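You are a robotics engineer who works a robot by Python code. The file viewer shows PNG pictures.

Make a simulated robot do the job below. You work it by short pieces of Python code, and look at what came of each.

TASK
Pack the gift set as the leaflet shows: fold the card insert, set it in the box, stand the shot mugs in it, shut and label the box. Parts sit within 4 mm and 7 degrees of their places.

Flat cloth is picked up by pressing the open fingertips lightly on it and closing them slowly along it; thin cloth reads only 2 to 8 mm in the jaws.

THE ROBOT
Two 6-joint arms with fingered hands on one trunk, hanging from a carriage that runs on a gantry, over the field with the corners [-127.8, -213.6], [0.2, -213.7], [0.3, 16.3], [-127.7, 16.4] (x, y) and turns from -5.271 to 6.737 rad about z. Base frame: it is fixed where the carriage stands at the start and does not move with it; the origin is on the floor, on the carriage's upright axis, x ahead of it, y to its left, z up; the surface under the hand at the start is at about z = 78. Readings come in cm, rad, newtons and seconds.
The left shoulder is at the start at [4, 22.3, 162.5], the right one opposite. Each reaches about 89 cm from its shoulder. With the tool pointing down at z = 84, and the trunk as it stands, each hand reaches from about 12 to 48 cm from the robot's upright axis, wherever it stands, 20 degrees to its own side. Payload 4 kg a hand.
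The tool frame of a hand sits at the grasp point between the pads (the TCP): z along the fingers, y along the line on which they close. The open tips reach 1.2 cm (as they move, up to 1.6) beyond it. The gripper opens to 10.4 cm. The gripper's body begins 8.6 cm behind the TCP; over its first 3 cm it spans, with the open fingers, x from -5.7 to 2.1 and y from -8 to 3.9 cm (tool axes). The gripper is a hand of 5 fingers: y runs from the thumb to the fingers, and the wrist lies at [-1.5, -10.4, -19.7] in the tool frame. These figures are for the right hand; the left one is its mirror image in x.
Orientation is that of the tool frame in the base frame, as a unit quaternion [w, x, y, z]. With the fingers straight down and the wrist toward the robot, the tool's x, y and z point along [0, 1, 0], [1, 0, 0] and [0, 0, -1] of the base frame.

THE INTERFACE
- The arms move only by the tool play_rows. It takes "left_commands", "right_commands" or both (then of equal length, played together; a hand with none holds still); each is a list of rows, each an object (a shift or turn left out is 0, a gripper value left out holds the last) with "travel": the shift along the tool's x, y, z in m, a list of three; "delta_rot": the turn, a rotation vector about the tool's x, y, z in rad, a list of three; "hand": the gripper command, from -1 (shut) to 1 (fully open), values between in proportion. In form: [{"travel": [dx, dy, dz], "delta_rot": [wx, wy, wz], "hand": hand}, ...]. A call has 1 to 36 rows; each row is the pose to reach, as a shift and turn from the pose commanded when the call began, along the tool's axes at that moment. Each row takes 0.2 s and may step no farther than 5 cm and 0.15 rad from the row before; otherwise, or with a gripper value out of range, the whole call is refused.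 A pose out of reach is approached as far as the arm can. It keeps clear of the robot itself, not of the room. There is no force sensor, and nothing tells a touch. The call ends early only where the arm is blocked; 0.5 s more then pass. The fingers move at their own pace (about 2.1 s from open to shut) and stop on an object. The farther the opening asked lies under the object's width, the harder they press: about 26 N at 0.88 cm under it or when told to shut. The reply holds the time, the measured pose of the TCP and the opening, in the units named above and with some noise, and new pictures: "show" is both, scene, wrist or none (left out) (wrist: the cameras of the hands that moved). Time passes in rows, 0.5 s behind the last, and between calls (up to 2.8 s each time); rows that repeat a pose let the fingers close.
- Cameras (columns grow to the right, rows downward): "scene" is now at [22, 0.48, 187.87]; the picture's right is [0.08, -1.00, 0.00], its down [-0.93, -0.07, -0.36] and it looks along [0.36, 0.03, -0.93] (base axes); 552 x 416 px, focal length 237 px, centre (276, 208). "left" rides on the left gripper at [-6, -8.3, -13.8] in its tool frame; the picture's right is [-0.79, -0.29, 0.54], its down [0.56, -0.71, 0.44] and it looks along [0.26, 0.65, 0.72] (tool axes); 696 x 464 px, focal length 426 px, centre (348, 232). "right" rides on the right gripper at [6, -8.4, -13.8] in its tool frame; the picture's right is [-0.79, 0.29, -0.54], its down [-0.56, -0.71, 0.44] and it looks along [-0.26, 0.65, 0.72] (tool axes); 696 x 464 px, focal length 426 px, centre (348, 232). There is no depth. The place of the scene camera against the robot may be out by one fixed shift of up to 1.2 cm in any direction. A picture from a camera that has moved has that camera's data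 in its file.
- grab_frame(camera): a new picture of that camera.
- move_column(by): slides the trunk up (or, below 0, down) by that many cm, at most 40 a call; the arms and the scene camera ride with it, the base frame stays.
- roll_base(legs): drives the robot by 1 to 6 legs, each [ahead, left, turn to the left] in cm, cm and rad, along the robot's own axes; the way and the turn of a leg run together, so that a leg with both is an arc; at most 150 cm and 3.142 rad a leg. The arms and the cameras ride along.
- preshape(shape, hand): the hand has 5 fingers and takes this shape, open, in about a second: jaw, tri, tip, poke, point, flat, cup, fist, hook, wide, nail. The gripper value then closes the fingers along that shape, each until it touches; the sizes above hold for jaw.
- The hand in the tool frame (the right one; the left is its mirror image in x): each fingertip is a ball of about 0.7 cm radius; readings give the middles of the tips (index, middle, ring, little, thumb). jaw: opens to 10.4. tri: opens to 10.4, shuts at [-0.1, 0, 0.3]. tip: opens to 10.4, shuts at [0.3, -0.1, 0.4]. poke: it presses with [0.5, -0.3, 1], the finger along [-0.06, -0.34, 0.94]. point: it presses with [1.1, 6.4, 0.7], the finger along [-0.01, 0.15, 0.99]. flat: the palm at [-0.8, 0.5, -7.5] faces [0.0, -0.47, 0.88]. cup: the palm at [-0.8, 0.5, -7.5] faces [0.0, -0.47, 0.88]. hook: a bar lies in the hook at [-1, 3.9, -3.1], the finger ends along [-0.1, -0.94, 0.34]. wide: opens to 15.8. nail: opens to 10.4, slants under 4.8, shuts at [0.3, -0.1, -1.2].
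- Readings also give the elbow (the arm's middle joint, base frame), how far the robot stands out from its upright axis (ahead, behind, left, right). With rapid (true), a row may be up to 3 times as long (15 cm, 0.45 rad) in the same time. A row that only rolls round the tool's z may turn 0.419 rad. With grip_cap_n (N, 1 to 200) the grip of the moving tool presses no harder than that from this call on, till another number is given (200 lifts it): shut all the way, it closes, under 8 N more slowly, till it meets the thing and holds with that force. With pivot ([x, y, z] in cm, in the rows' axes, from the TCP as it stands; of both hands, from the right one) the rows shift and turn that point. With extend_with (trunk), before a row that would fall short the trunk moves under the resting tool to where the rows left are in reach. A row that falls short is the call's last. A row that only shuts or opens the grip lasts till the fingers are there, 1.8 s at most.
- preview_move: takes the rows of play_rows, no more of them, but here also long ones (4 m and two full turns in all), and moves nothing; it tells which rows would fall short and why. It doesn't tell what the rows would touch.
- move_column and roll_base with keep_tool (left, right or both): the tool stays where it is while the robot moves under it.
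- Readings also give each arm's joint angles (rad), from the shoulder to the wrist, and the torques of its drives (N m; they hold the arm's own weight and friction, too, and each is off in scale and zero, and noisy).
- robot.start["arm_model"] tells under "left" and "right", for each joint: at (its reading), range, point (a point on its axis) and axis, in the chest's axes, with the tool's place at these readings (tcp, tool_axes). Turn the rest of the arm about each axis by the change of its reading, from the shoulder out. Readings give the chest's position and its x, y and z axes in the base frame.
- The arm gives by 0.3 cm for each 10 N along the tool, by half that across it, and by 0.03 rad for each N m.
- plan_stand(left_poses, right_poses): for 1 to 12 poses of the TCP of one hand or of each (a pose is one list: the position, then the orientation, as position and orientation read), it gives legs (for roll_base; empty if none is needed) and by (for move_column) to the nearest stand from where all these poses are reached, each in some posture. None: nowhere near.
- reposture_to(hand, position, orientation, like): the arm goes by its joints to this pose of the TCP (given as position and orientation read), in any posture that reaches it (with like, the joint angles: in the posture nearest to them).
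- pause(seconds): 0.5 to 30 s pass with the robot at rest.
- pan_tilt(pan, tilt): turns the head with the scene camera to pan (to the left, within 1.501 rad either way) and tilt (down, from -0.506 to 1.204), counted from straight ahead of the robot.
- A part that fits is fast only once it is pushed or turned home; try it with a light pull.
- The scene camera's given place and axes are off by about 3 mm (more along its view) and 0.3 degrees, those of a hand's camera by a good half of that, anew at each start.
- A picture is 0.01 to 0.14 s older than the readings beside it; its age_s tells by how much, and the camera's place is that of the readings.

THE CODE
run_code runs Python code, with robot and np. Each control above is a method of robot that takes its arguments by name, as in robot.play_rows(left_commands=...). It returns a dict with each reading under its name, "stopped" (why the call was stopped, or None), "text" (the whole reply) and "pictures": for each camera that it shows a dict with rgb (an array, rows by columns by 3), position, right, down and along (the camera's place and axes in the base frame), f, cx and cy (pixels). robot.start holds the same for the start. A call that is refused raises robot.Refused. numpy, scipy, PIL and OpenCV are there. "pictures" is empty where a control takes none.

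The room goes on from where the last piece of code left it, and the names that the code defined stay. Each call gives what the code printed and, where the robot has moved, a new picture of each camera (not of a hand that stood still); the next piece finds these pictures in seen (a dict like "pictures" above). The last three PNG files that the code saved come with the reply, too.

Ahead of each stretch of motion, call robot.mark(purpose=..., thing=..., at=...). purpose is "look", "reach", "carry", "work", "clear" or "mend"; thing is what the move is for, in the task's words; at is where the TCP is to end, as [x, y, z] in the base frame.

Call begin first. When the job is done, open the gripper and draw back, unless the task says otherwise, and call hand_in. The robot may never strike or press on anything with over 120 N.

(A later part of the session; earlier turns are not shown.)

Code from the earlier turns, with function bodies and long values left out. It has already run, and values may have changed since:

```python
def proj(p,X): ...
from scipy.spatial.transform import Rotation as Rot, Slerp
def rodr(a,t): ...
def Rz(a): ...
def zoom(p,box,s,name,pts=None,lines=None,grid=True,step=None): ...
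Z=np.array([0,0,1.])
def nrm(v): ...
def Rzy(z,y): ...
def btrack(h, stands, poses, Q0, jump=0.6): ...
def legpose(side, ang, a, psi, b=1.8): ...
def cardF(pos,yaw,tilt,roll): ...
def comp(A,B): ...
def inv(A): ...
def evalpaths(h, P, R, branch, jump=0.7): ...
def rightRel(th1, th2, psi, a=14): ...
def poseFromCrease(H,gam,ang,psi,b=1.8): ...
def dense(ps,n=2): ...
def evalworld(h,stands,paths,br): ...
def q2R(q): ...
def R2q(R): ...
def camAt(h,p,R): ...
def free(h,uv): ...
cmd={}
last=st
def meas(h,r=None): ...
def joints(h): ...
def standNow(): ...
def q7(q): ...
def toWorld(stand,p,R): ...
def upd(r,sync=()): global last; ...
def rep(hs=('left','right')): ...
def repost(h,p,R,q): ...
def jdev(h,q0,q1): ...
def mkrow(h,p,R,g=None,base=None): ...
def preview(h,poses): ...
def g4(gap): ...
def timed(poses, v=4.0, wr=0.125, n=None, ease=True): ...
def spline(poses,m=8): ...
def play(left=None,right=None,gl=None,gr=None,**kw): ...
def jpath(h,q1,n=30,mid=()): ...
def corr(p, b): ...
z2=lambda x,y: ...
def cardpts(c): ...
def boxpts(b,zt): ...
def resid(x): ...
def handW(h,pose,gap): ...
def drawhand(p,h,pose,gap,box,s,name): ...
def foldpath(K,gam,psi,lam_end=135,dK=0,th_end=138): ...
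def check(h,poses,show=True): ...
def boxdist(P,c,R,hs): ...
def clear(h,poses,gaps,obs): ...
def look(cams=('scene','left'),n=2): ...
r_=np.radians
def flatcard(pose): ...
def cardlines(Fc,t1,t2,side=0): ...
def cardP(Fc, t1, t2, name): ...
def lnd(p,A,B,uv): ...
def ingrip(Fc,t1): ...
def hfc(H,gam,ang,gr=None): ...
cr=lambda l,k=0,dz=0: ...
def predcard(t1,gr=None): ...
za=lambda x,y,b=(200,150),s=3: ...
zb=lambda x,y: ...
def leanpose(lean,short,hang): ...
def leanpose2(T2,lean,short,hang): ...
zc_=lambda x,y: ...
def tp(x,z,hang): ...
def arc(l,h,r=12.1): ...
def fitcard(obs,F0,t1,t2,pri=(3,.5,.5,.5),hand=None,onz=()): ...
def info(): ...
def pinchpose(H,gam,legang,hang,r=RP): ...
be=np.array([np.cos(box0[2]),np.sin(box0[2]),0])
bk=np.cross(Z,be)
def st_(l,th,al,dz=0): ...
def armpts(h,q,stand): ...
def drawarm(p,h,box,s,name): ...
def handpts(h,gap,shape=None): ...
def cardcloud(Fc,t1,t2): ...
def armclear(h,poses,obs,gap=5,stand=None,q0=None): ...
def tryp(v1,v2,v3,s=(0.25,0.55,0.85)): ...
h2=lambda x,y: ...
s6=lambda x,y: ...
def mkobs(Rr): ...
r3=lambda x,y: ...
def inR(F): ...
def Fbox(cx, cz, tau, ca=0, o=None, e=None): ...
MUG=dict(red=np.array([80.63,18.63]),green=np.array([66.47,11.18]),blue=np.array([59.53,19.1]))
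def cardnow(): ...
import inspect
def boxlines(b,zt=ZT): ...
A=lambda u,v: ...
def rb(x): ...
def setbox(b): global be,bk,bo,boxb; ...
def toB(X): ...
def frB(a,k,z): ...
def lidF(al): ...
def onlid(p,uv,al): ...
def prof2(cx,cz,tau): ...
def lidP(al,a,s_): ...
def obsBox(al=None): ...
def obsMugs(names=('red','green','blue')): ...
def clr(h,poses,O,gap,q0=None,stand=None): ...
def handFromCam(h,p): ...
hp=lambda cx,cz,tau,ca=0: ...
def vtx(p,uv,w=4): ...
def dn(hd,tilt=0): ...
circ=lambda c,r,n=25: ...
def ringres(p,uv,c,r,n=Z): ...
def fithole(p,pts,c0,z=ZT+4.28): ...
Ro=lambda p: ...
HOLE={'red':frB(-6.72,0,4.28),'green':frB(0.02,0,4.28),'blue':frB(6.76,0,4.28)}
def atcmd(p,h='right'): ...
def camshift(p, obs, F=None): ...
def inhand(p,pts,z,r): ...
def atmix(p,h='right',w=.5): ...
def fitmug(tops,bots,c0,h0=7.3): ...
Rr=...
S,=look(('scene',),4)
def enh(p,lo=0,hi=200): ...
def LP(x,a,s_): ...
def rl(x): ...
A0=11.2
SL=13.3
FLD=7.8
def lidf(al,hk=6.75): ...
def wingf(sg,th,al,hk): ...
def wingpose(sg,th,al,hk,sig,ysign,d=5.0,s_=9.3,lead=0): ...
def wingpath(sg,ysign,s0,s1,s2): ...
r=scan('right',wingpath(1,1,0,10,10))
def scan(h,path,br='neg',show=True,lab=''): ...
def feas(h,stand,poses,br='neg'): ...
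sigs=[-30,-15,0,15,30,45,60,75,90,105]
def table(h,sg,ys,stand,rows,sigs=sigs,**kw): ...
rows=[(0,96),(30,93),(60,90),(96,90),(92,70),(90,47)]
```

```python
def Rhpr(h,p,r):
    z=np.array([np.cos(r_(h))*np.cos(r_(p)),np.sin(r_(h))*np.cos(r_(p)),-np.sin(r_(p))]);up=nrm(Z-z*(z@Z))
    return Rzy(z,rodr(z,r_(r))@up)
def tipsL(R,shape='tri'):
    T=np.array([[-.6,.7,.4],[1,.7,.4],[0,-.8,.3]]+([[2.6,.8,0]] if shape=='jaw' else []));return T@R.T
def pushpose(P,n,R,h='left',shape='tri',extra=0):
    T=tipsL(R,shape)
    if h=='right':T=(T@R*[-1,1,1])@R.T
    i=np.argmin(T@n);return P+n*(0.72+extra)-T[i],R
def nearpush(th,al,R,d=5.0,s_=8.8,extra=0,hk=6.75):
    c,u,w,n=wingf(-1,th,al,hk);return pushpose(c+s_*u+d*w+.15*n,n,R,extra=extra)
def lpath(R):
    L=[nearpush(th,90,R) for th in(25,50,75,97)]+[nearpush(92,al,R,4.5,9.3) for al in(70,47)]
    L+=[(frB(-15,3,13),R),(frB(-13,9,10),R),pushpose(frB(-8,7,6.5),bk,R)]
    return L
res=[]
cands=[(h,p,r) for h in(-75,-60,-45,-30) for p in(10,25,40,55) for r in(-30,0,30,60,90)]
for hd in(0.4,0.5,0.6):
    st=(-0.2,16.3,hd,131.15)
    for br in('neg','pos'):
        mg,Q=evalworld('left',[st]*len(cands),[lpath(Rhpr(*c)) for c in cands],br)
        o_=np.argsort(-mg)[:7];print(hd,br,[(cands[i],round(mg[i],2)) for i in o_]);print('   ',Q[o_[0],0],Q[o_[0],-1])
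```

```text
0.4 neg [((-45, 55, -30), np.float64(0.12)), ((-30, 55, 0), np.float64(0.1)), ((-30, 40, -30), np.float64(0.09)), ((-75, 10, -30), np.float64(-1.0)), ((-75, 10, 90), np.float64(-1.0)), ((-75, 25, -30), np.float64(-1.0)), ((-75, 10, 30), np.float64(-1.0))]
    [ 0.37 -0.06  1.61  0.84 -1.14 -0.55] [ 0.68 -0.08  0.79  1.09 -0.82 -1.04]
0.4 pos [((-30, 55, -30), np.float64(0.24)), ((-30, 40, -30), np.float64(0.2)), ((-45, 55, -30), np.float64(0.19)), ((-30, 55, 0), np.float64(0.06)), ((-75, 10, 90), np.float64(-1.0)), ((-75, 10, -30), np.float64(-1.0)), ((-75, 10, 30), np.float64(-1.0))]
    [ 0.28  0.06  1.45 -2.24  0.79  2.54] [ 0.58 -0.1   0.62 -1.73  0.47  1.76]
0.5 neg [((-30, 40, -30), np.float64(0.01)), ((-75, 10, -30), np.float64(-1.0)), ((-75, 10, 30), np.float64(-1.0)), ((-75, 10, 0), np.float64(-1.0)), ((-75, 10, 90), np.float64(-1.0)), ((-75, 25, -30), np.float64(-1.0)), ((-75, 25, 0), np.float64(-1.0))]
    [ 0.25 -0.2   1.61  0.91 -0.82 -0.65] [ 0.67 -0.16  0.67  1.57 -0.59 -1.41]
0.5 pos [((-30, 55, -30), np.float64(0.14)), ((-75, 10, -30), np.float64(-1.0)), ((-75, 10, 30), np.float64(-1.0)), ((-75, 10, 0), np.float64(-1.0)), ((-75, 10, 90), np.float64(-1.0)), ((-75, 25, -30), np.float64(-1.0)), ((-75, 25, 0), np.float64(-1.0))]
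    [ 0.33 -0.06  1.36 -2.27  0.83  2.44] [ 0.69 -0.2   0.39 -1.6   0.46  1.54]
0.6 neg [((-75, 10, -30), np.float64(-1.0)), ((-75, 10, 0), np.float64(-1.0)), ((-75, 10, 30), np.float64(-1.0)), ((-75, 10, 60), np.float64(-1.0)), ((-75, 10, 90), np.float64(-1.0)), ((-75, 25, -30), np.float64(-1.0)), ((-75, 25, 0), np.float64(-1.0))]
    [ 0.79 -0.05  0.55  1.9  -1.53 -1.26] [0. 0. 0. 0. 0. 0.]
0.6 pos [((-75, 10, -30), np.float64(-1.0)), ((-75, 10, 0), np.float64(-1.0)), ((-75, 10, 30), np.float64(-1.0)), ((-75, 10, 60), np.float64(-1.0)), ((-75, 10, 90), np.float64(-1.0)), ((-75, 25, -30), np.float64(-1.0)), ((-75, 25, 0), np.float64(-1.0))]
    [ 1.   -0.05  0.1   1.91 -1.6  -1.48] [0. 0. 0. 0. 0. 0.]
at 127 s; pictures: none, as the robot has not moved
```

```python
cands=[(h,p,r) for h in(-90,-70,-50,-30,-10) for p in(0,20,40,60,80) for r in(-90,-60,-30,0,30,60,90,120,150)]
Rs_=[Rhpr(*c) for c in cands]
stn={'w30':lambda R:nearpush(30,90,R),'w97':lambda R:nearpush(97,90,R),'a47':lambda R:nearpush(92,47,R,4.5,9.3),'back':lambda R:pushpose(frB(-8.5,7,6.5),bk,R)}
MG={}
for hd,zz in((0.4,131.15),(0.5,131.15),(0.5,120),(0.6,120)):
    st=(-0.2,16.3,hd,zz)
    for n,f in stn.items():
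        mg,Q=feas('left',st,[f(R) for R in Rs_],'neg');MG[hd,zz,n]=mg
        o_=np.argsort(-mg)[:6];print(hd,zz,n,(mg>0.15).sum(),[(cands[i],float(round(mg[i],2))) for i in o_],Q[o_[0]])
    m3=np.min([MG[hd,zz,n] for n in('w30','w97','a47')],0);o_=np.argsort(-m3)[:8];print('  ALL3',[(cands[i],float(round(m3[i],2))) for i in o_])
```

```text
0.4 131.15 w30 82 [((-30, 20, 30), 0.54), ((-50, 20, -30), 0.53), ((-30, 20, 0), 0.52), ((-70, 20, -60), 0.52), ((-50, 40, 0), 0.52), ((-70, 40, -30), 0.51)] [ 0.52  0.14  1.05  1.92 -1.31 -2.13]
0.4 131.15 w97 64 [((-50, 20, 0), 0.45), ((-70, 0, -60), 0.43), ((-30, 20, 30), 0.43), ((-30, 20, 60), 0.42), ((-50, 0, -30), 0.41), ((-50, 40, 30), 0.4)] [ 0.66  0.04  0.73  1.95 -1.38 -1.83]
0.4 131.15 a47 48 [((-50, 20, 0), 0.4), ((-70, 0, -60), 0.39), ((-30, 20, 30), 0.37), ((-30, 20, 60), 0.37), ((-50, 40, 30), 0.35), ((-50, 20, -30), 0.35)] [ 0.63 -0.    0.61  1.95 -1.4  -1.99]
0.4 131.15 back 22 [((-10, 40, 60), 0.37), ((-10, 40, 30), 0.37), ((-30, 20, -60), 0.35), ((-50, 60, -30), 0.32), ((-30, 40, -30), 0.31), ((-30, 60, 0), 0.31)] [ 0.83 -0.03  0.53  1.34 -1.08 -2.43]
  ALL3 [((-50, 20, 0), 0.4), ((-70, 0, -60), 0.39), ((-30, 20, 30), 0.37), ((-30, 20, 60), 0.37), ((-50, 40, 30), 0.35), ((-50, 20, -30), 0.35), ((-70, 20, -60), 0.34), ((-70, 40, -30), 0.34)]
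0.5 131.15 w30 61 [((-30, 20, 30), 0.44), ((-50, 20, -30), 0.42), ((-30, 20, 60), 0.42), ((-30, 20, 0), 0.41), ((-70, 20, -60), 0.41), ((-50, 40, 0), 0.4)] [ 0.63  0.03  0.87  1.83 -1.38 -2.19]
0.5 131.15 w97 34 [((-30, 20, 30), 0.33), ((-30, 20, 60), 0.32), ((-50, 20, -30), 0.3), ((-70, 20, -60), 0.29), ((-70, 40, -30), 0.29), ((-50, 40, 0), 0.29)] [ 0.6  -0.07  0.89  1.76 -1.32 -2.21]
0.5 131.15 a47 26 [((-30, 20, 30), 0.29), ((-30, 20, 60), 0.28), ((-50, 20, -30), 0.26), ((-50, 40, 30), 0.26), ((-70, 0, -90), 0.25), ((-70, 20, -60), 0.25)] [ 0.53 -0.11  0.83  1.76 -1.32 -2.35]
0.5 131.15 back 8 [((-10, 40, 30), 0.3), ((-50, 20, -90), 0.25), ((-30, 40, -30), 0.24), ((-50, 40, -60), 0.24), ((-10, 40, 0), 0.24), ((-30, 60, 0), 0.24)] [ 0.86 -0.1   0.33  1.67 -0.88 -2.37]
  ALL3 [((-30, 20, 30), 0.29), ((-30, 20, 60), 0.28), ((-50, 20, -30), 0.26), ((-70, 0, -90), 0.25), ((-70, 20, -60), 0.25), ((-30, 20, 0), 0.25), ((-50, 0, -60), 0.24), ((-70, 40, -30), 0.24)]
0.5 120 w30 63 [((-50, 20, 0), 0.44), ((-30, 0, 30), 0.44), ((-70, 20, -30), 0.44), ((-30, 20, 30), 0.43), ((-30, 0, 60), 0.42), ((-30, 20, 60), 0.42)] [ 0.66  0.04  1.09  1.87 -1.35 -1.44]
0.5 120 w97 40 [((-70, 0, -30), 0.35), ((-50, 20, 30), 0.34), ((-50, 0, 0), 0.34), ((-70, 20, -30), 0.33), ((-30, 0, 30), 0.33), ((-50, 20, 0), 0.33)] [ 0.87 -0.06  0.47  2.13 -1.47 -1.28]
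0.5 120 a47 32 [((-70, 0, -30), 0.3), ((-50, 0, 0), 0.3), ((-50, 20, 30), 0.3), ((-30, 0, 60), 0.29), ((-30, 0, 30), 0.28), ((-70, 20, -30), 0.28)] [ 0.79 -0.1   0.44  2.11 -1.5  -1.39]
0.5 120 back 24 [((-10, 20, 30), 0.31), ((-10, 20, 60), 0.31), ((-50, 40, -30), 0.29), ((-70, 40, -60), 0.29), ((-30, 40, 0), 0.28), ((-70, 20, -90), 0.27)] [ 0.6  -0.09  0.93  1.79 -0.96 -2.27]
  ALL3 [((-50, 0, 0), 0.3), ((-50, 20, 30), 0.3), ((-30, 0, 60), 0.29), ((-30, 0, 30), 0.28), ((-70, 20, -30), 0.28), ((-50, 20, 0), 0.27), ((-90, 20, -60), 0.26), ((-90, 0, -90), 0.26)]
0.6 120 w30 40 [((-30, 0, 60), 0.34), ((-30, 0, 30), 0.34), ((-50, 20, 0), 0.34), ((-70, 20, -30), 0.33), ((-30, 20, 30), 0.31), ((-90, 0, -90), 0.31)] [ 0.84 -0.06  0.76  1.84 -1.64 -2.65]
0.6 120 w97 16 [((-30, 0, 30), 0.23), ((-70, 20, -30), 0.23), ((-90, 20, -60), 0.23), ((-30, 0, 60), 0.23), ((-50, 20, 0), 0.22), ((-90, 0, -90), 0.22)] [ 0.73 -0.17  0.75  2.02 -1.44 -2.38]
0.6 120 a47 11 [((-50, 20, 30), 0.21), ((-30, 0, 60), 0.2), ((-30, 0, 30), 0.2), ((-70, 20, -30), 0.19), ((-50, 20, 0), 0.18), ((-90, 0, -90), 0.18)] [ 0.94 -0.2   0.45  1.66 -1.64 -2.24]
0.6 120 back 10 [((-10, 20, 30), 0.23), ((-10, 20, 60), 0.22), ((-50, 40, -30), 0.22), ((-30, 0, -60), 0.2), ((-30, 40, 0), 0.19), ((-30, 20, -30), 0.19)] [ 0.74 -0.17  0.66  1.81 -1.02 -2.41]
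  ALL3 [((-30, 0, 60), 0.2), ((-30, 0, 30), 0.2), ((-70, 20, -30), 0.19), ((-50, 20, 0), 0.18), ((-90, 0, -90), 0.18), ((-50, 0, -30), 0.16), ((-70, 0, -60), 0.16), ((-30, 0, 0), 0.15)]
at 127 s; pictures: none, as the robot has not moved
```

```python
def panel(c,e1,e2,r1,r2):
    return (c+e1*(r1[0]+r1[1])/2+e2*(r2[0]+r2[1])/2,np.column_stack([e1,e2,np.cross(e1,e2)]),np.array([(r1[1]-r1[0])/2,(r2[1]-r2[0])/2,.15]))
def flapf(tf,al,hk):
    o_,u,m=lidf(al,hk);t=r_(tf);return o_+SL*u,np.cos(t)*u+np.sin(t)*m,-np.cos(t)*m+np.sin(t)*u   # crease, direction, outer normal
def obsAll(al,hk,tn,tfar,tf,skip=()):
    O={k:v for k,v in obsBox().items() if k in('front','back','near','far','table')}
    o_,u,m=lidf(al,hk);O['lid']=panel(o_,be,u,(-A0,A0),(0,SL))
    c,f,n=flapf(tf,al,hk);O['flap']=panel(c,be,f,(-10.55,10.55),(0,FLD))
    for nm,sg,th in(('nw',-1,tn),('fw',1,tfar)):
        c,u,w,n=wingf(sg,th,al,hk);O[nm]=panel(c,w,u,(0,7),(4,11))
    O['mugs']=(frB(0,0,4),np.column_stack([be,bk,Z]),np.array([9,2.3,3.8]))
    return {k:v for k,v in O.items() if k not in skip}
def hclr(h,pose,gap,O,shape=None):
    L=handpts(h,gap,shape);P=L[:,:3]@pose[1].T+pose[0]
    return {k:round(float((boxdist(P,*o)-L[:,3]).min()),1) for k,o in O.items()}
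def small(d,t=2.5):return {k:v for k,v in d.items() if v<t}
zc=standNow()[3];SA=(-0.2,16.3,1.0,zc);SB=(-0.2,16.3,0.47,zc)
NW=[wingpose(-1,th,96,7.5,27,1,5,9.0,lead=min(12,th)) for th in np.linspace(0,72,9)]
print('near',evalworld('right',[SA],[NW],'neg')[0],[small(hclr('right',p,.3,obsAll(96,7.5,th,0,0,('nw',)))) for p,th in zip(NW,np.linspace(0,72,9))][::4])
ths=np.linspace(0,96,13);als=96-7*np.minimum(1,ths/60);hks=7.5-.85*np.minimum(1,ths/60);sgs=-10+32*ths/96
FW=[wingpose(1,t,a,k,s__,1,5.3,9.2,lead=min(10,t,(96-t)/3)) for t,a,k,s__ in zip(ths,als,hks,sgs)]
mg,Q=evalworld('right',[SA],[FW],'neg');print('far',mg,Q[0,0],Q[0,-1])
for i in(0,3,6,9,12):print(ths[i],small(hclr('right',FW[i],.3,obsAll(als[i],hks[i],35,ths[i],0,('fw',)))))
q=Q[0,-1]
for hd in np.linspace(1,0.4,13):
    Qs,fl=btrack('right',[(-0.2,16.3,hd,zc)],[FW[-1]],[q]);q=Qs[0,0];print(round(hd,2),fl,q)
LW_=[wingpose(1,96-6*t,89-42*t,6.65,22,1,5.3,9.2) for t in np.linspace(0,1,7)]
print('lower',evalworld('right',[SB],[LW_],'neg')[0],small(hclr('right',LW_[-1],.3,obsAll(47,6.65,90,90,0,('fw',)))))
```

```text
near [0.24] [{}, {}, {'lid': 2.4, 'flap': 2.4}]
far [0.48] [ 1.05  0.55  0.51  0.5  -1.11 -0.78] [ 0.33  0.52  1.51 -0.09 -1.41  1.55]
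0.0 {'flap': 1.9}
24.0 {}
48.0 {}
72.0 {}
96.0 {}
1.0 [-1] [ 0.33  0.52  1.51 -0.09 -1.41  1.55]
0.95 [-1] [ 0.41  0.43  1.46 -0.16 -1.39  1.48]
0.9 [-1] [ 0.47  0.34  1.4  -0.22 -1.36  1.43]
0.85 [-1] [ 0.53  0.27  1.34 -0.27 -1.33  1.39]
0.8 [-1] [ 0.58  0.2   1.28 -0.32 -1.3   1.35]
0.75 [-1] [ 0.63  0.13  1.21 -0.37 -1.26  1.33]
0.7 [-1] [ 0.67  0.07  1.14 -0.41 -1.23  1.31]
0.65 [-1] [ 0.71  0.01  1.07 -0.45 -1.19  1.31]
0.6 [-1] [ 0.76 -0.05  0.99 -0.49 -1.15  1.31]
0.55 [-1] [ 0.8  -0.1   0.9  -0.52 -1.1   1.31]
0.5 [-1] [ 0.85 -0.15  0.81 -0.56 -1.06  1.33]
0.45 [-1] [ 0.9  -0.2   0.7  -0.59 -1.01  1.35]
0.4 [-1] [ 0.95 -0.24  0.57 -0.63 -0.95  1.39]
lower [0.22] {'front': 1.4, 'far': 1.4}
at 127 s; pictures: none, as the robot has not moved
```

```python
p0,R0_=cmd['right'];MUG['blue']=HOLE['blue'][:2]
pn=NW[0];pre=(pn[0]-5.5*pn[1][:,2],pn[1])
mid=(frB(0,-1,16.5),Rot.from_rotvec(Rot.from_matrix(pn[1]@R0_.T).as_rotvec()*0.3).as_matrix()@R0_)
pa=timed(spline([(p0,R0_),(p0+Z*3.5,R0_),mid]),3);check('right',pa)
print([small(hclr('right',p,6,obsAll(96,7.5,0,0,0,('mugs',)))) for p in pa])
robot.mark(purpose='clear',thing='blue shot mug',at=mid[0].tolist())
play(right=[(p0,R0_)],gr=g4(6.0))
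play(right=pa,gr=[g4(6.0)]*2+[g4(4.5)])
robot.mark(purpose='reach',thing='near wing of the lid',at=pn[0].tolist())
r=robot.roll_base(legs=[[0,0,1.0-standNow()[2]]],keep_tool='right');upd(r,True);print(r.get('stopped'));rep()
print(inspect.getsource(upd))
S,Rr=look(('scene','right'),3)
def boxall(al,hk,tn,tfar,tf):
    o_,u,m=lidf(al,hk);o_=o_+.15*m;Ls=boxlines(boxb)
    Ls.append([o_+a*be+s_*u for a,s_ in((-A0,0),(-A0,SL),(A0,SL),(A0,0),(-A0,0))])
    c,f,n=flapf(tf,al,hk);Ls.append([c+a*be+s_*f-.15*n for a,s_ in((-10.55,0),(-10.55,5.8),(-10,7.2),(-8.55,FLD),(8.55,FLD),(10,7.2),(10.55,5.8),(10.55,0))])
    for sg,th in((-1,tn),(1,tfar)):
        c,u,w,n=wingf(sg,th,al,hk);Ls.append([c+d*w+s_*u-.15*n for d,s_ in((0,0),(1.8,.6),(3.2,1.43),(4.55,2.6),(5.65,3.93),(7.05,5.86),(7.05,10.35),(0,12.6))])
    return Ls
zoom(Ro(Rr),(0,0,696,464),1.8,'/tmp/b.png',lines=boxall(96,7.5,0,0,0))
u0=proj(S,frB(0,3,12)).astype(int);zoom(S,(u0[0]-65,u0[1]-70,u0[0]+65,u0[1]+60),9,'/tmp/a.png',lines=boxall(96,7.5,0,0,0))
```

```text
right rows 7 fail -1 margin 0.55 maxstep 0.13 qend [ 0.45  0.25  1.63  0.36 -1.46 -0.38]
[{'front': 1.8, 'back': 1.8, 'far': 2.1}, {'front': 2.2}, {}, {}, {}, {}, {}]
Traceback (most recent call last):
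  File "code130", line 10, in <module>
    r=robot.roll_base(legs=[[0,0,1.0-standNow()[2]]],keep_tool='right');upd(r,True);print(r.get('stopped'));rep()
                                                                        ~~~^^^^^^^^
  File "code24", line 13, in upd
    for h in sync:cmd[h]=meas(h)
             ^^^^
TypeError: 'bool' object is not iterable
at 133 s; pictures: scene, right, left
```

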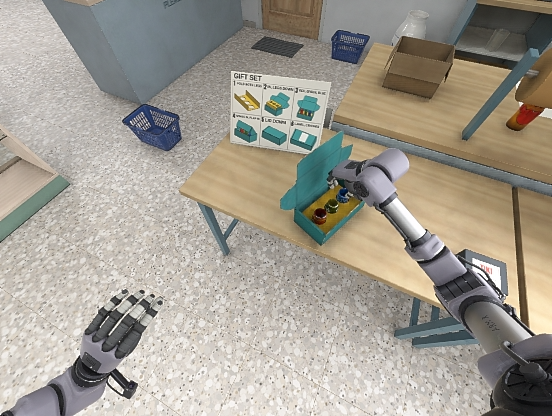

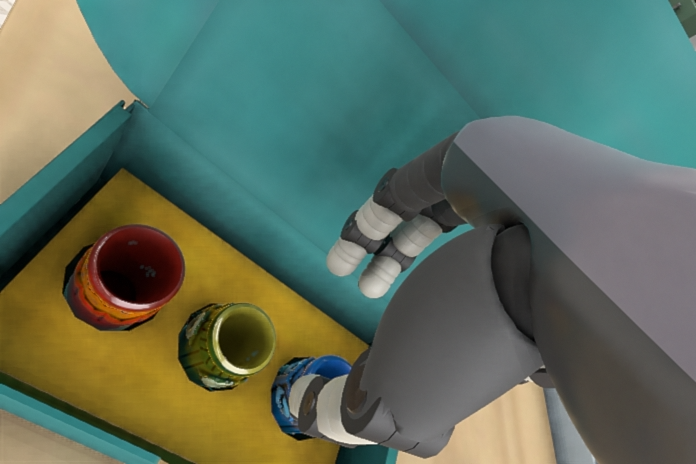

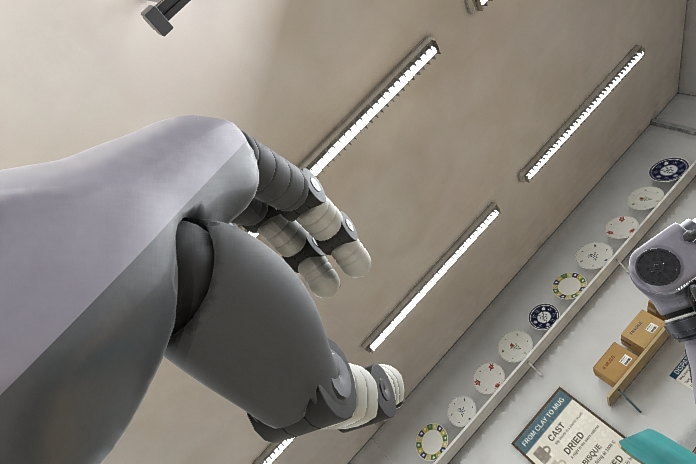

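```python
cb=cmd['right']
upd(r,('left','right'));print(r.get('stopped'),cmd['right'][0]-cb[0]);rep()
S,Rr=look(('scene','right'),3)
def boxall(al,hk,tn,tfar,tf):
    o_,u,m=lidf(al,hk);o_=o_+.15*m;Ls=boxlines(boxb)
    Ls.append([o_+a*be+s_*u for a,s_ in((-A0,0),(-A0,SL),(A0,SL),(A0,0),(-A0,0))])
    c,f,n=flapf(tf,al,hk);Ls.append([c+a*be+s_*f-.15*n for a,s_ in((-10.55,0),(-10.55,5.8),(-10,7.2),(-8.55,FLD),(8.55,FLD),(10,7.2),(10.55,5.8),(10.55,0))])
    for sg,th in((-1,tn),(1,tfar)):
        c,u,w,n=wingf(sg,th,al,hk);Ls.append([c+d*w+s_*u-.15*n for d,s_ in((0,0),(1.8,.6),(3.2,1.43),(4.55,2.6),(5.65,3.93),(7.05,5.86),(7.05,10.35),(0,12.6))])
    return Ls
def showS(S,L,name='/tmp/a.png',w=65,s=9):
    u0=proj(S,frB(0,3,12)).astype(int);zoom(S,(u0[0]-w,u0[1]-w-5,u0[0]+w,u0[1]+w-5),s,name,lines=L)
mugL=[circ(HOLE[n]+Z*(h-3.98),r__) for n,h,r__ in(('red',7.36,2.21),('green',7.4,1.94),('blue',7.47,2.23))]+[circ(HOLE[n],2.67) for n in HOLE]
zoom(Ro(Rr),(0,0,696,464),1.8,'/tmp/b.png',lines=boxall(96,7.5,0,0,0)+mugL)
showS(S,boxall(96,7.5,0,0,0))
```

```text
None [ 0.16 -0.11 -0.12]
t 132.9 stand [ -0.18  16.3    1.   131.15]
left [ 13.11  57.3  110.64] z [ 0.99 -0.13  0.02] y [-0.06 -0.37  0.93] gap 3.93 q [-0.01  0.46  1.9   2.6  -1.15 -1.98] err [0. 0. 0.] [0.0, 0.0, 0.0]
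right [66.84 34.51 94.43] z [ 0.12 -0.08 -0.99] y [ 0.39  0.92 -0.03] gap 4.47 q [ 0.16  0.68  1.83  0.6  -1.32 -0.05] err [0. 0. 0.] [0.0, 0.0, 0.0]
at 133 s; pictures: b.png, a.png
```

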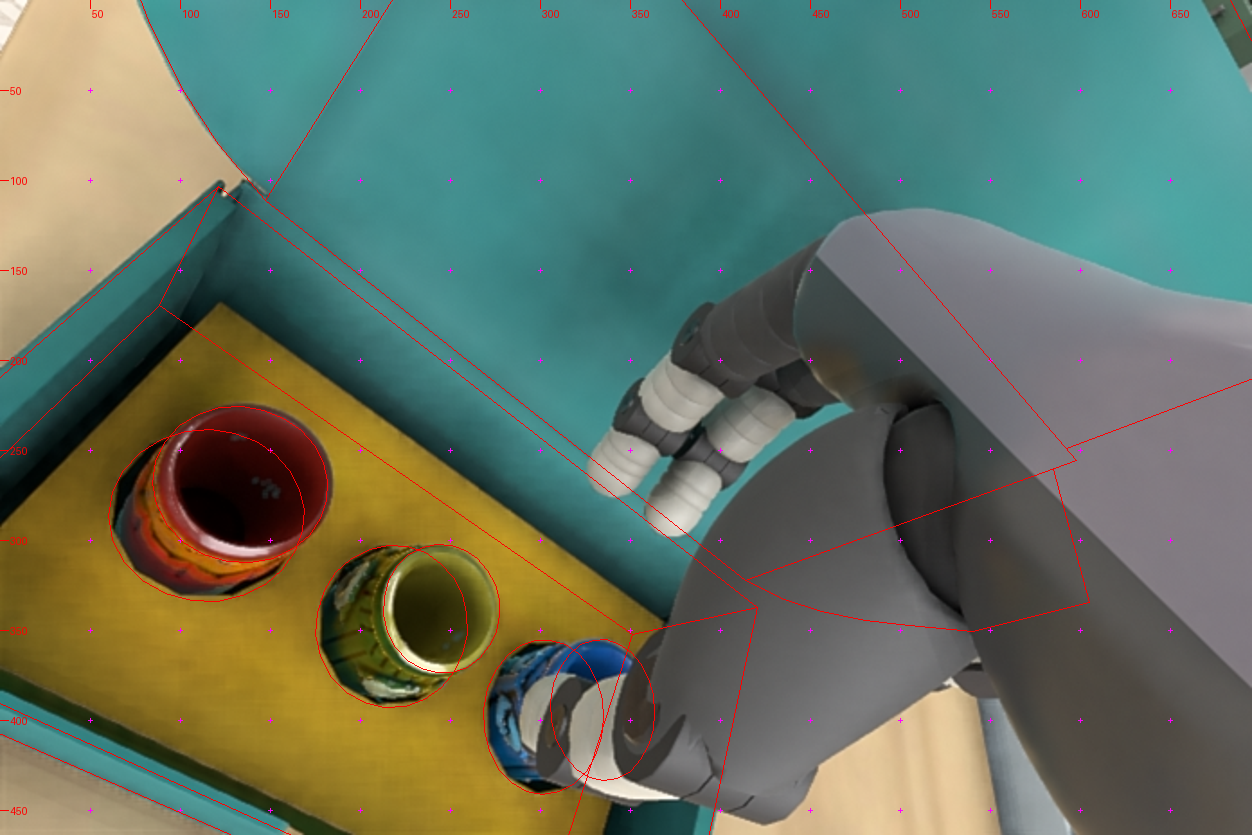

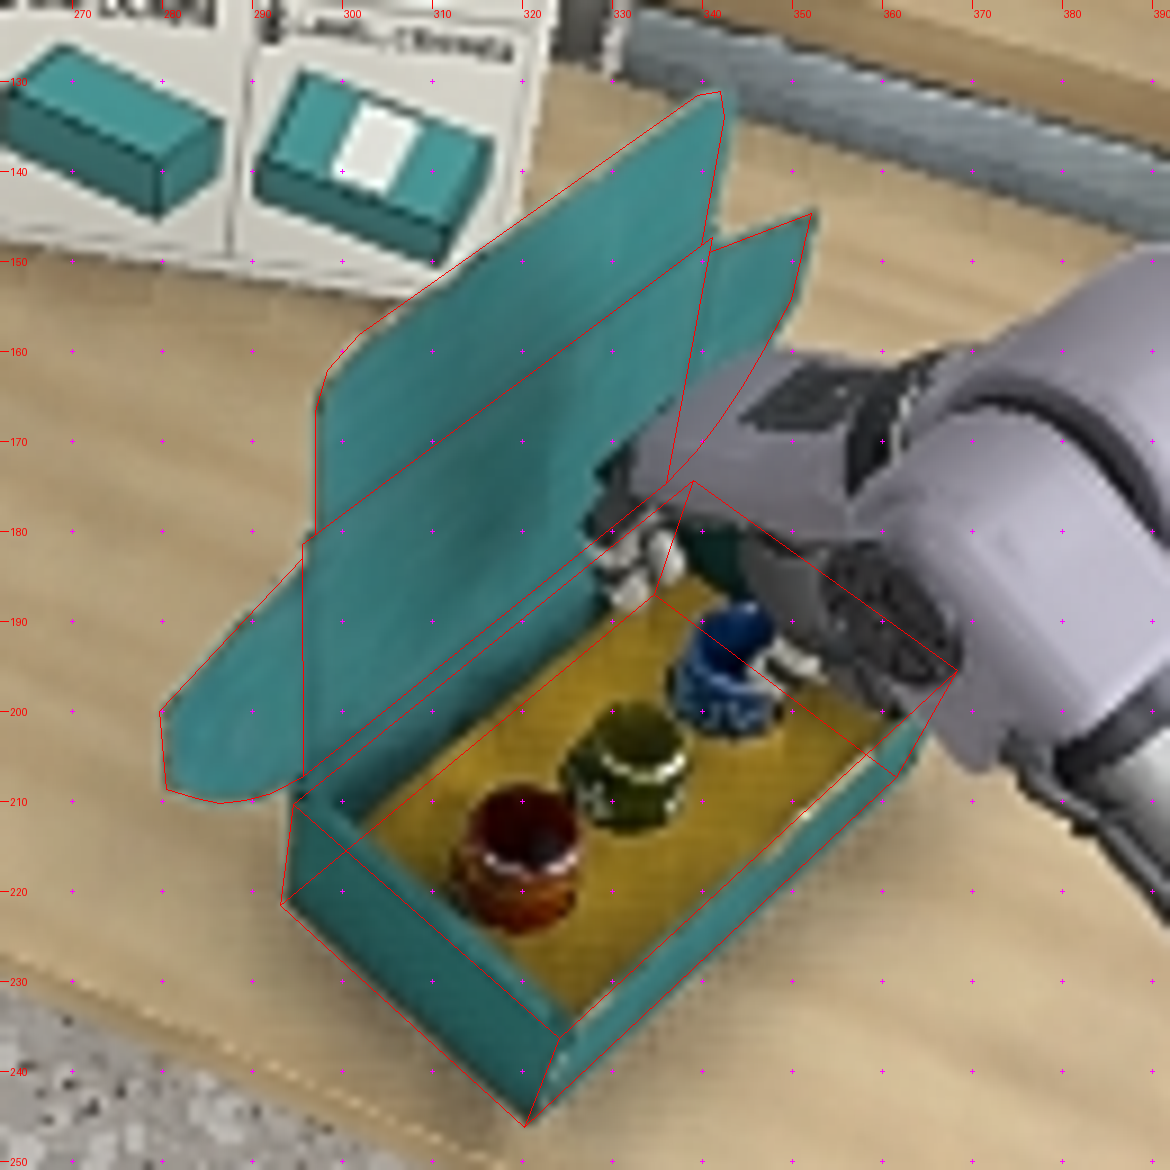

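```python
FLD=7.55
cmd['right']=((cb[0]+cmd['right'][0])/2,cb[1])
p0,R0_=cmd['right'];Rn=pn[1]
def rmix(Ra,Rb,t):return Rot.from_rotvec(Rot.from_matrix(Rb@Ra.T).as_rotvec()*t).as_matrix()@Ra
pre=(pn[0]-5.2*Rn[:,2],Rn);print(toB(pre[0]),toB(pn[0]))
W=[(p0,R0_),(frB(-9,0,20),rmix(R0_,Rn,.55)),(frB(-17.3,3,22.6),rmix(R0_,Rn,.95)),(frB(-18.7,7.2,22.8),Rn),pre]
pa=timed(spline(W),3.2);ok=check('right',pa)
print([small(hclr('right',p,4.3,obsAll(96,7.5,0,0,0))) for p in pa])
```

```text
[-18.7    9.1   22.12] [-16.34   8.62  17.52]
right rows 10 fail -1 margin 0.15 maxstep 0.19 qend [ 0.48 -0.25  1.7  -0.5  -1.52 -0.49]
[{}, {}, {}, {}, {}, {}, {}, {'nw': 1.9}, {}, {}]
at 133 s; pictures: none, as the robot has not moved
```

```python
play(right=pa,gr=g4(3.6));rep()
S,Rr=look(('scene','right'),3);Hn=handFromCam('right',Rr);print(Hn[0]-cmd['right'][0])
zoom(Ro(atmix(Rr)),(0,0,696,464),1.8,'/tmp/b.png',lines=boxall(96,7.5,0,0,0),pts=[pn[0]+.3*Rn[:,2]])
```

```text
OFF right [-0.89 -5.74  0.49]
time: 134.9
left_position: [13.11, 57.27, 110.62]
left_orientation: [0.435, 0.605, 0.355, 0.565]
left_finger_gap: 3.93
left_shape: jaw
left_fingertips: [[-0.81, 2.73, 0.42], [1.01, 2.68, 0.36], [2.81, 2.82, 0.0], [4.93, 2.88, -1.14], [0.02, -2.87, 0.27]]
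left_joint angles: [-0.009, 0.464, 0.0, 1.901, 2.604, -1.15, -1.981]
left_joint torques: [8.21, 5.3, 0.33, 6.92, 1.21, 0.07, 0.03]
left_elbow: [-28.21, 42.42, 100.38]
right_position: [52.12, 45.15, 100.66]
right_orientation: [0.214, 0.172, 0.957, -0.092]
right_finger_gap: 3.53
right_shape: tri
right_fingertips: [[0.81, 2.46, 0.46], [-0.95, 2.45, 0.46], [-2.61, -0.71, -5.46], [-4.22, -1.0, -6.21], [0.02, -2.66, 0.31]]
right_joint angles: [0.3
t 134.9 stand [ -0.19  16.28   1.   131.15]
left [ 13.11  57.27 110.62] z [ 0.99 -0.13  0.02] y [-0.06 -0.37  0.93] gap 3.93 q [-0.01  0.46  1.9   2.6  -1.15 -1.98] err [ 0.   -0.03 -0.02] [-0.003, -0.001, 0.001]
right [ 52.12  45.15 100.66] z [ 0.38 -0.25 -0.89] y [ 0.37  0.92 -0.1 ] gap 3.53 q [ 0.37 -0.22  1.93 -0.46 -1.63 -0.55] err [0. 0. 0.] [0.0, 0.0, 0.0]
[-0.01 -0.06 -0.01]
at 135 s; pictures: scene, right, b.png
```

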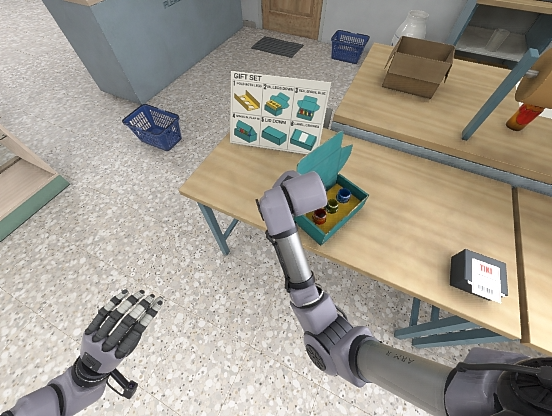

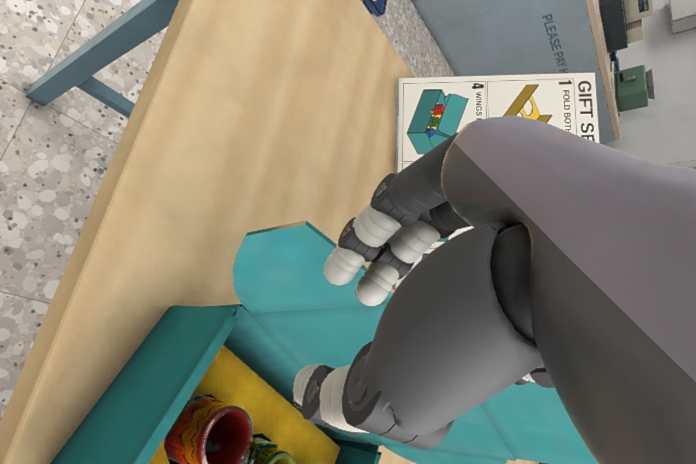

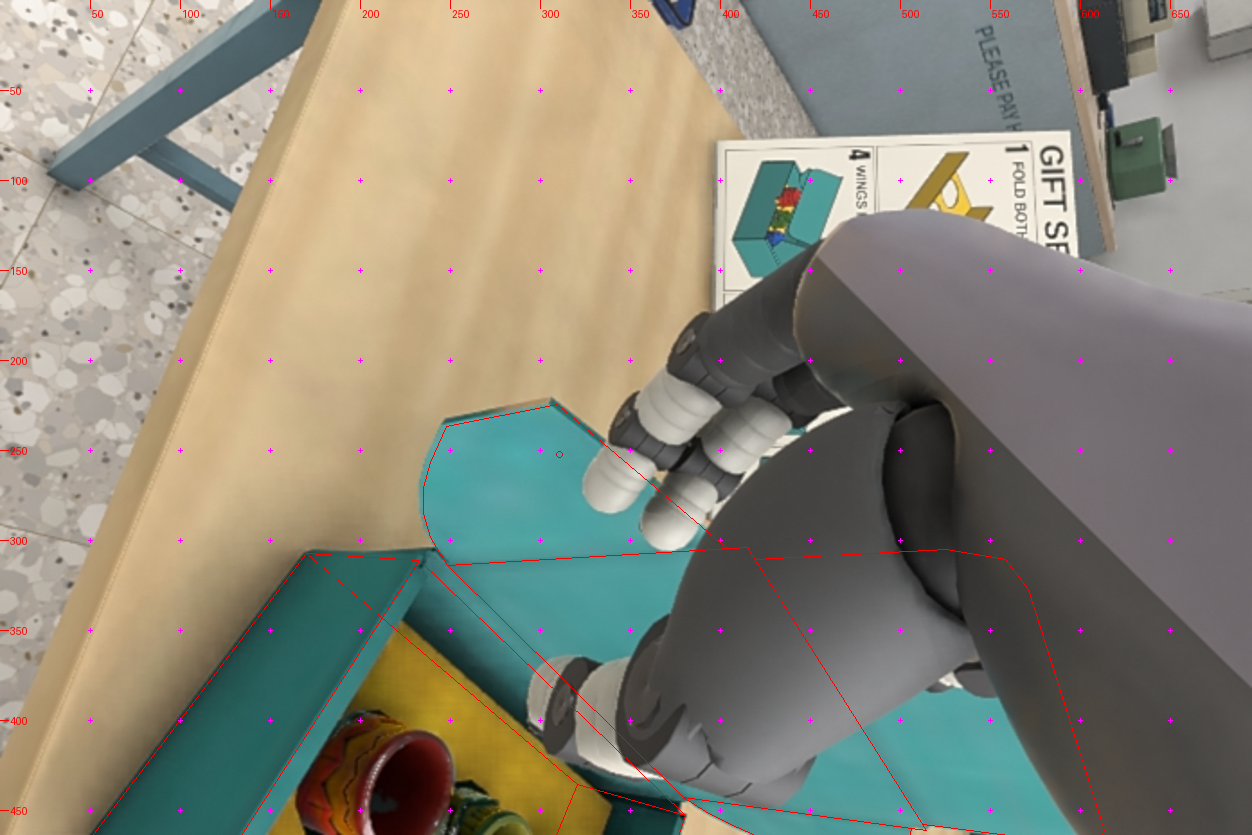

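```python
print(last['text'][700:])
for p in pa[6:]:print(toB(p[0]))
print(toB(meas('right')[0]))
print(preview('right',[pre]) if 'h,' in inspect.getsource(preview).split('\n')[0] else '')
```

```text
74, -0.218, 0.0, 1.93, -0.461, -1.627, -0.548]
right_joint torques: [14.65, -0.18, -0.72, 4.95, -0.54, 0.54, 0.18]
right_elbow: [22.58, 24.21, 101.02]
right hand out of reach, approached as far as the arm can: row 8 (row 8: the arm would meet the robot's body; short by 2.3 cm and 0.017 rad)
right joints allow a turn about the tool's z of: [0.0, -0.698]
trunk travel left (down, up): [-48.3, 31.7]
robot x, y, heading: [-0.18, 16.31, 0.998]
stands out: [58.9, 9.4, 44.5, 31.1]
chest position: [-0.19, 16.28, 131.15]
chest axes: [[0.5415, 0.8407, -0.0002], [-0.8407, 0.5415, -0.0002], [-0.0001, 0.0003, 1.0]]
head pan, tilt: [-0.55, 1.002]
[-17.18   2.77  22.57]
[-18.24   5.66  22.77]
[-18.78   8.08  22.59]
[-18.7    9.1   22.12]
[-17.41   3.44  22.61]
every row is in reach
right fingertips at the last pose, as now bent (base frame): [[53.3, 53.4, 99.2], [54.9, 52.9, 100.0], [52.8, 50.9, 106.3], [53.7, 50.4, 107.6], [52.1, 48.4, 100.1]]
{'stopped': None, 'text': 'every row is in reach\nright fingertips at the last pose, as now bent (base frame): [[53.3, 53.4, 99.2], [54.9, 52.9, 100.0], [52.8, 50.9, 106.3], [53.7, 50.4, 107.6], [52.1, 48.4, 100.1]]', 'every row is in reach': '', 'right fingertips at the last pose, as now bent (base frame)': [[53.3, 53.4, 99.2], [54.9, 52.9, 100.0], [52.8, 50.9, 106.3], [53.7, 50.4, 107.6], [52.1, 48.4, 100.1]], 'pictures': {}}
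at 135 s; pictures: scene
```

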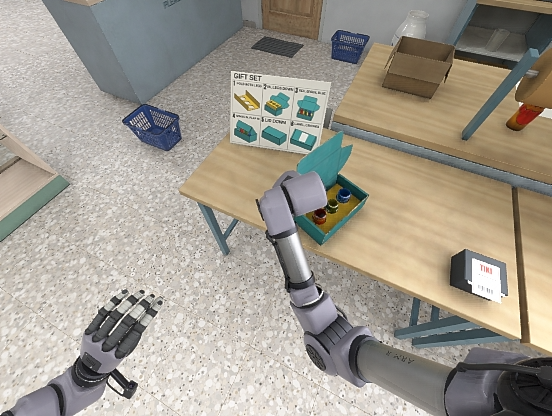

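```python
def pv(h,poses):
    out=[]
    r=robot.preview_move(**{h+'_commands':[mkrow(h,p,R) for p,R in poses[:36]]});t=r['text'].split('\n'+h+' fingertips')[0];print('preview',h,len(poses),t);return t.startswith('every row')
p0,R0_=cmd['right']
pre=(pn[0]-4.6*Rn[:,2],Rn)
W=[(p0,R0_),(frB(-18.0,6.5,22.2),Rn),pre,(pn[0]-2.5*Rn[:,2],Rn),pn]
pa=timed(spline(W),2.2);check('right',pa)
print([small(hclr('right',p,3.6,obsAll(96,7.5,0,0,0))) for p in pa])
thn=np.linspace(0,72,25)
NWf=[wingpose(-1,th,96,7.5,27,1,5,9.0,lead=min(12,th)) for th in thn]
pf=timed(NWf,1,.13)
pv('right',pa+pf);check('right',pa+pf)
```

```text
right rows 7 fail -1 margin 0.16 maxstep 0.08 qend [ 0.41 -0.17  1.66 -0.42 -1.42 -0.44]
[{'nw': 2.4}, {'nw': 1.5}, {'nw': 1.5}, {'nw': 2.1}, {'nw': 1.6}, {'nw': 1.6}, {'nw': 1.5}]
preview right 20 every row is in reach
right rows 20 fail -1 margin 0.16 maxstep 0.17 qend [ 0.41  0.52  1.71  1.2  -1.71 -1.49]
at 135 s; pictures: scene
```

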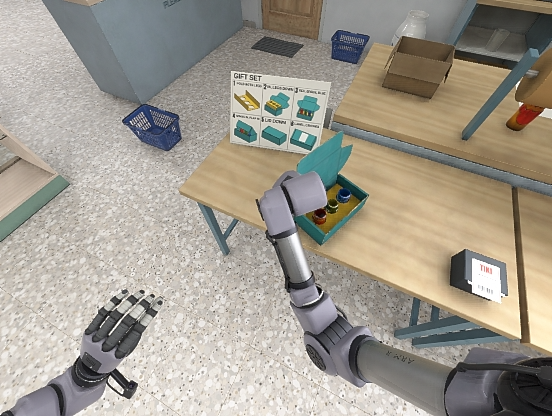

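```python
robot.mark(purpose='reach',thing='near wing of the lid',at=pn[0].tolist())
play(right=pa,gr=[g4(3.6)]*4+[g4(2.6)]);rep()
Rr,=look(('right',),2);Hn=handFromCam('right',Rr);print(Hn[0]-cmd['right'][0])
zoom(Ro(atmix(Rr)),(150,120,550,464),3,'/tmp/b.png',lines=boxall(96,7.5,0,0,0),pts=[pn[0]+.3*Rn[:,2]])
print(last['right_joint torques'])
```

```text
OFF right [-2.81 -3.19  4.85]
time: 135.7
left_position: [13.09, 57.28, 110.63]
left_orientation: [0.434, 0.605, 0.355, 0.565]
left_finger_gap: 3.93
left_shape: jaw
left_fingertips: [[-0.81, 2.73, 0.42], [1.01, 2.68, 0.36], [2.81, 2.82, 0.0], [4.93, 2.88, -1.14], [0.02, -2.87, 0.27]]
left_joint angles: [-0.009, 0.464, 0.0, 1.901, 2.604, -1.15, -1.981]
left_joint torques: [8.12, 5.07, 0.33, 6.77, 1.24, 0.06, 0.01]
left_elbow: [-28.21, 42.42, 100.38]
right_position: [52.22, 46.38, 100.42]
right_orientation: [0.214, 0.172, 0.957, -0.092]
right_finger_gap: 3.53
right_shape: tri
right_fingertips: [[0.81, 2.46, 0.46], [-0.95, 2.45, 0.46], [-2.61, -0.71, -5.46], [-4.22, -1.0, -6.21], [0.02, -2.66, 0.31]]
right_joint angles: [0.
t 135.7 stand [ -0.2   16.29   1.   131.15]
left [ 13.09  57.28 110.63] z [ 0.99 -0.12  0.02] y [-0.06 -0.37  0.93] gap 3.93 q [-0.01  0.46  1.9   2.6  -1.15 -1.98] err [-0.02 -0.02 -0.01] [-0.002, -0.0, 0.002]
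right [ 52.22  46.38 100.42] z [ 0.38 -0.25 -0.89] y [ 0.37  0.92 -0.1 ] gap 3.53 q [ 0.4  -0.23  1.88 -0.47 -1.6  -0.53] err [0. 0. 0.] [0.0, 0.0, 0.0]
[ 0.2  -0.01  0.04]
[15.41, -0.36, -0.66, 5.06, -0.59, 0.67, 0.18]
at 136 s; pictures: scene, right, b.png
```

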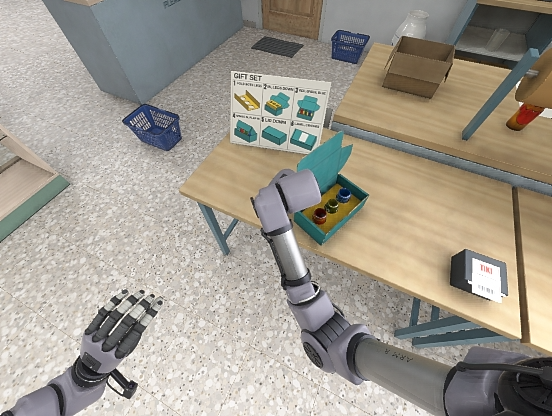

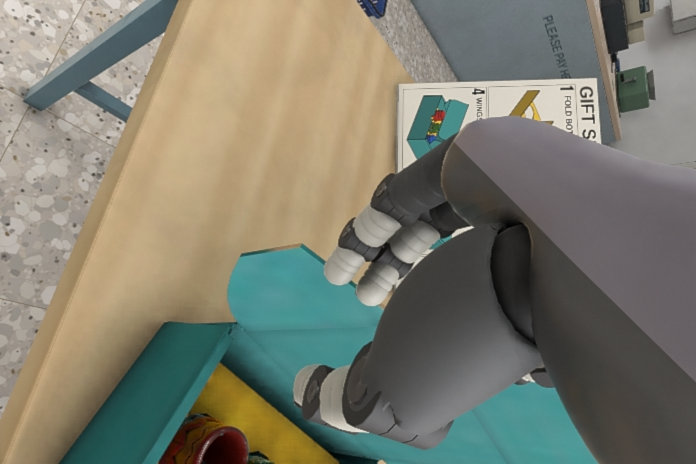

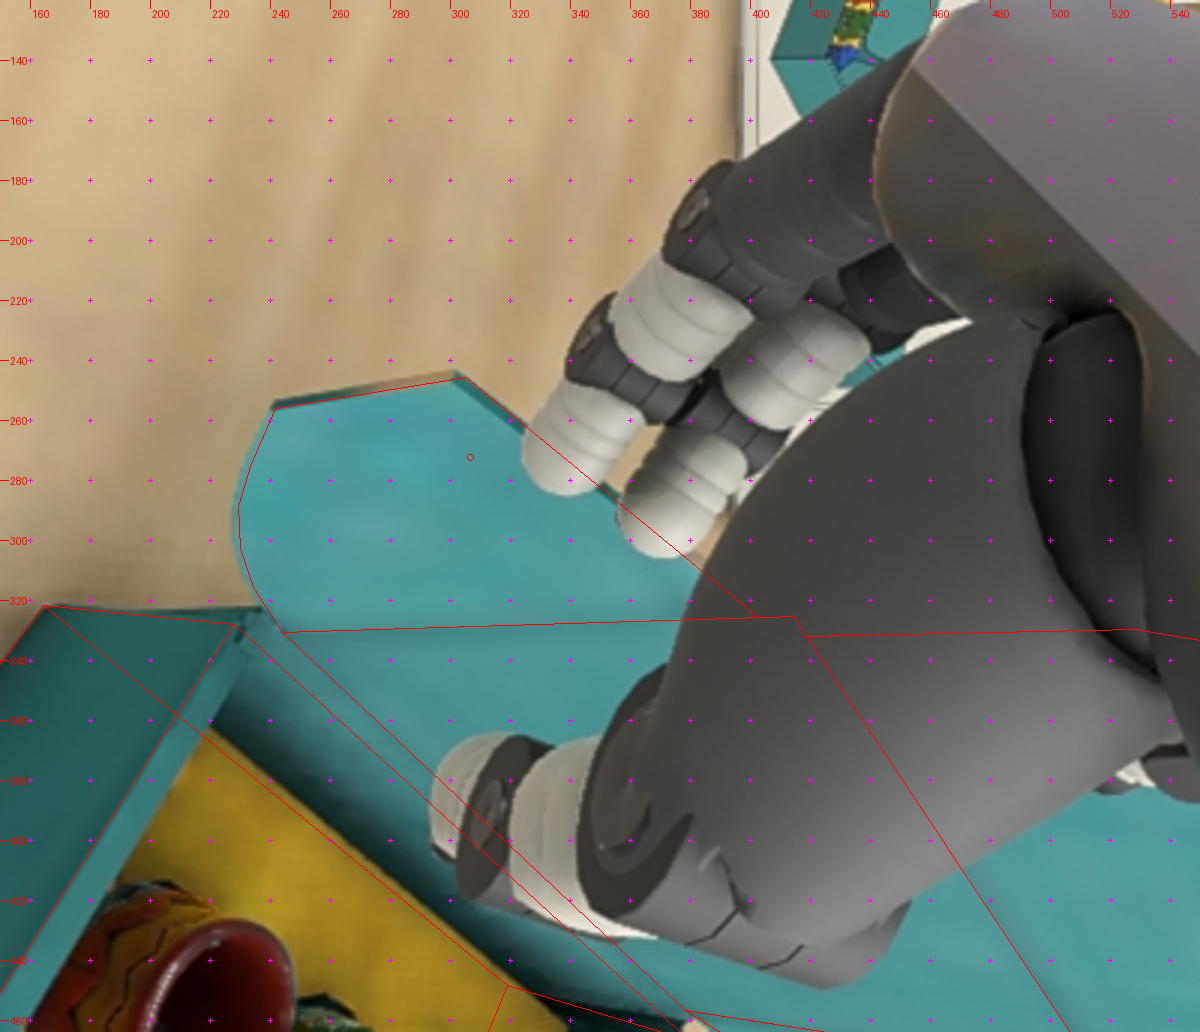

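```python
print([l for l in last['text'].split('\n') if 'reach' in l or 'short' in l])
p0,R0_=cmd['right']
NWf=[wingpose(-1,th,96,7.5,13+12*th/70,1,5.3,8.9,lead=min(12,th)) for th in np.linspace(0,70,25)]
pn=NWf[0];Rn=pn[1];pre=(pn[0]-4.8*Rn[:,2],Rn);print(toB(p0),toB(pre[0]),toB(pn[0]))
W=[(p0,R0_),(frB(-17.3,5.6,22.6),rmix(R0_,Rn,.6)),(frB(-17.6,8,22.6),Rn),(pn[0]-3.2*Rn[:,2],Rn),pn]
pa=timed(spline(W),2.0,.1);pf=timed(NWf,1,.13)
Qs,fl=btrack('right',[standNow()],pa+pf,[joints('right')]);print(fl,Qs[:,0,[0,1,4]].T)
print([small(hclr('right',p,3.6,obsAll(96,7.5,0,0,0))) for p in pa])
print([small(hclr('right',NWf[i],.3,obsAll(96,7.5,70*i/24,0,0,('nw',)))) for i in(0,6,12,18,24)])
pv('right',pa+pf)
```

```text
["right hand out of reach, approached as far as the arm can: row 2 (row 2: the arm would meet the robot's body; short by 1.1 cm and 0.0 rad)"]
[-17.77   4.62  22.37] [-17.65   9.1   22.09] [-16.57   8.61  17.44]
[-1] [[ 0.4   0.43  0.47  0.52  0.51  0.49  0.46  0.45  0.45  0.44  0.43  0.42  0.41  0.39  0.38  0.37  0.37  0.38  0.39  0.41  0.42]
 [-0.2  -0.15 -0.1  -0.08 -0.07 -0.07 -0.05 -0.05 -0.04 -0.01  0.04  0.08  0.13  0.18  0.24  0.3   0.36  0.42  0.46  0.49  0.5 ]
 [-1.63 -1.68 -1.72 -1.71 -1.66 -1.61 -1.58 -1.57 -1.57 -1.59 -1.61 -1.63 -1.65 -1.66 -1.67 -1.67 -1.67 -1.68 -1.69 -1.72 -1.73]]
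[{'nw': 2.0}, {'nw': 1.9}, {'nw': 1.8}, {'nw': 2.3}, {'nw': 1.8}, {'flap': 2.2, 'nw': 1.5}, {'lid': 1.6, 'flap': 1.9, 'nw': 1.6}, {'lid': 1.2, 'flap': 1.7, 'nw': 1.1}]
[{'lid': 1.2, 'flap': 1.7}, {'lid': 1.7, 'flap': 2.2}, {'lid': 1.9, 'flap': 2.3}, {'lid': 2.2}, {}]
preview right 21 every row is in reach
at 136 s; pictures: scene
```

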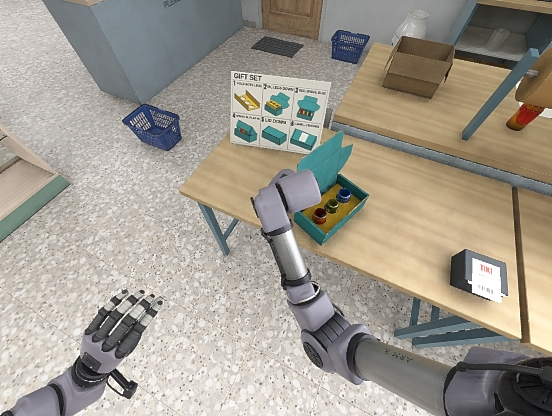

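```python
robot.mark(purpose='reach',thing='near wing of the lid',at=pn[0].tolist())
play(right=pa,gr=[g4(3.6)]*5+[g4(2.6)]);rep()
Rr,=look(('right',),2);Hn=handFromCam('right',Rr);print(Hn[0]-cmd['right'][0])
zoom(Ro(atmix(Rr)),(150,120,550,464),3,'/tmp/b.png',lines=boxall(96,7.5,0,0,0),pts=[pn[0]+.3*Rn[:,2]])
print(last['right_joint torques'])
```

```text
t 137.8 stand [ -0.2   16.31   1.   131.15]
left [ 13.09  57.31 110.64] z [ 0.99 -0.12  0.02] y [-0.06 -0.37  0.93] gap 3.93 q [-0.01  0.46  1.9   2.6  -1.15 -1.98] err [-0.02  0.01  0.  ] [-0.002, -0.0, 0.002]
right [54.82 49.59 95.49] z [ 0.17 -0.18 -0.97] y [ 0.36  0.93 -0.11] gap 2.62 q [ 0.46 -0.05  1.69 -0.12 -1.57 -0.31] err [ 0.01 -0.06 -0.  ] [-0.002, -0.001, 0.004]
[ 0.17  0.12 -0.04]
[16.33, 2.18, -0.57, 5.9, -0.68, 0.63, 0.14]
at 138 s; pictures: scene, right, b.png
```

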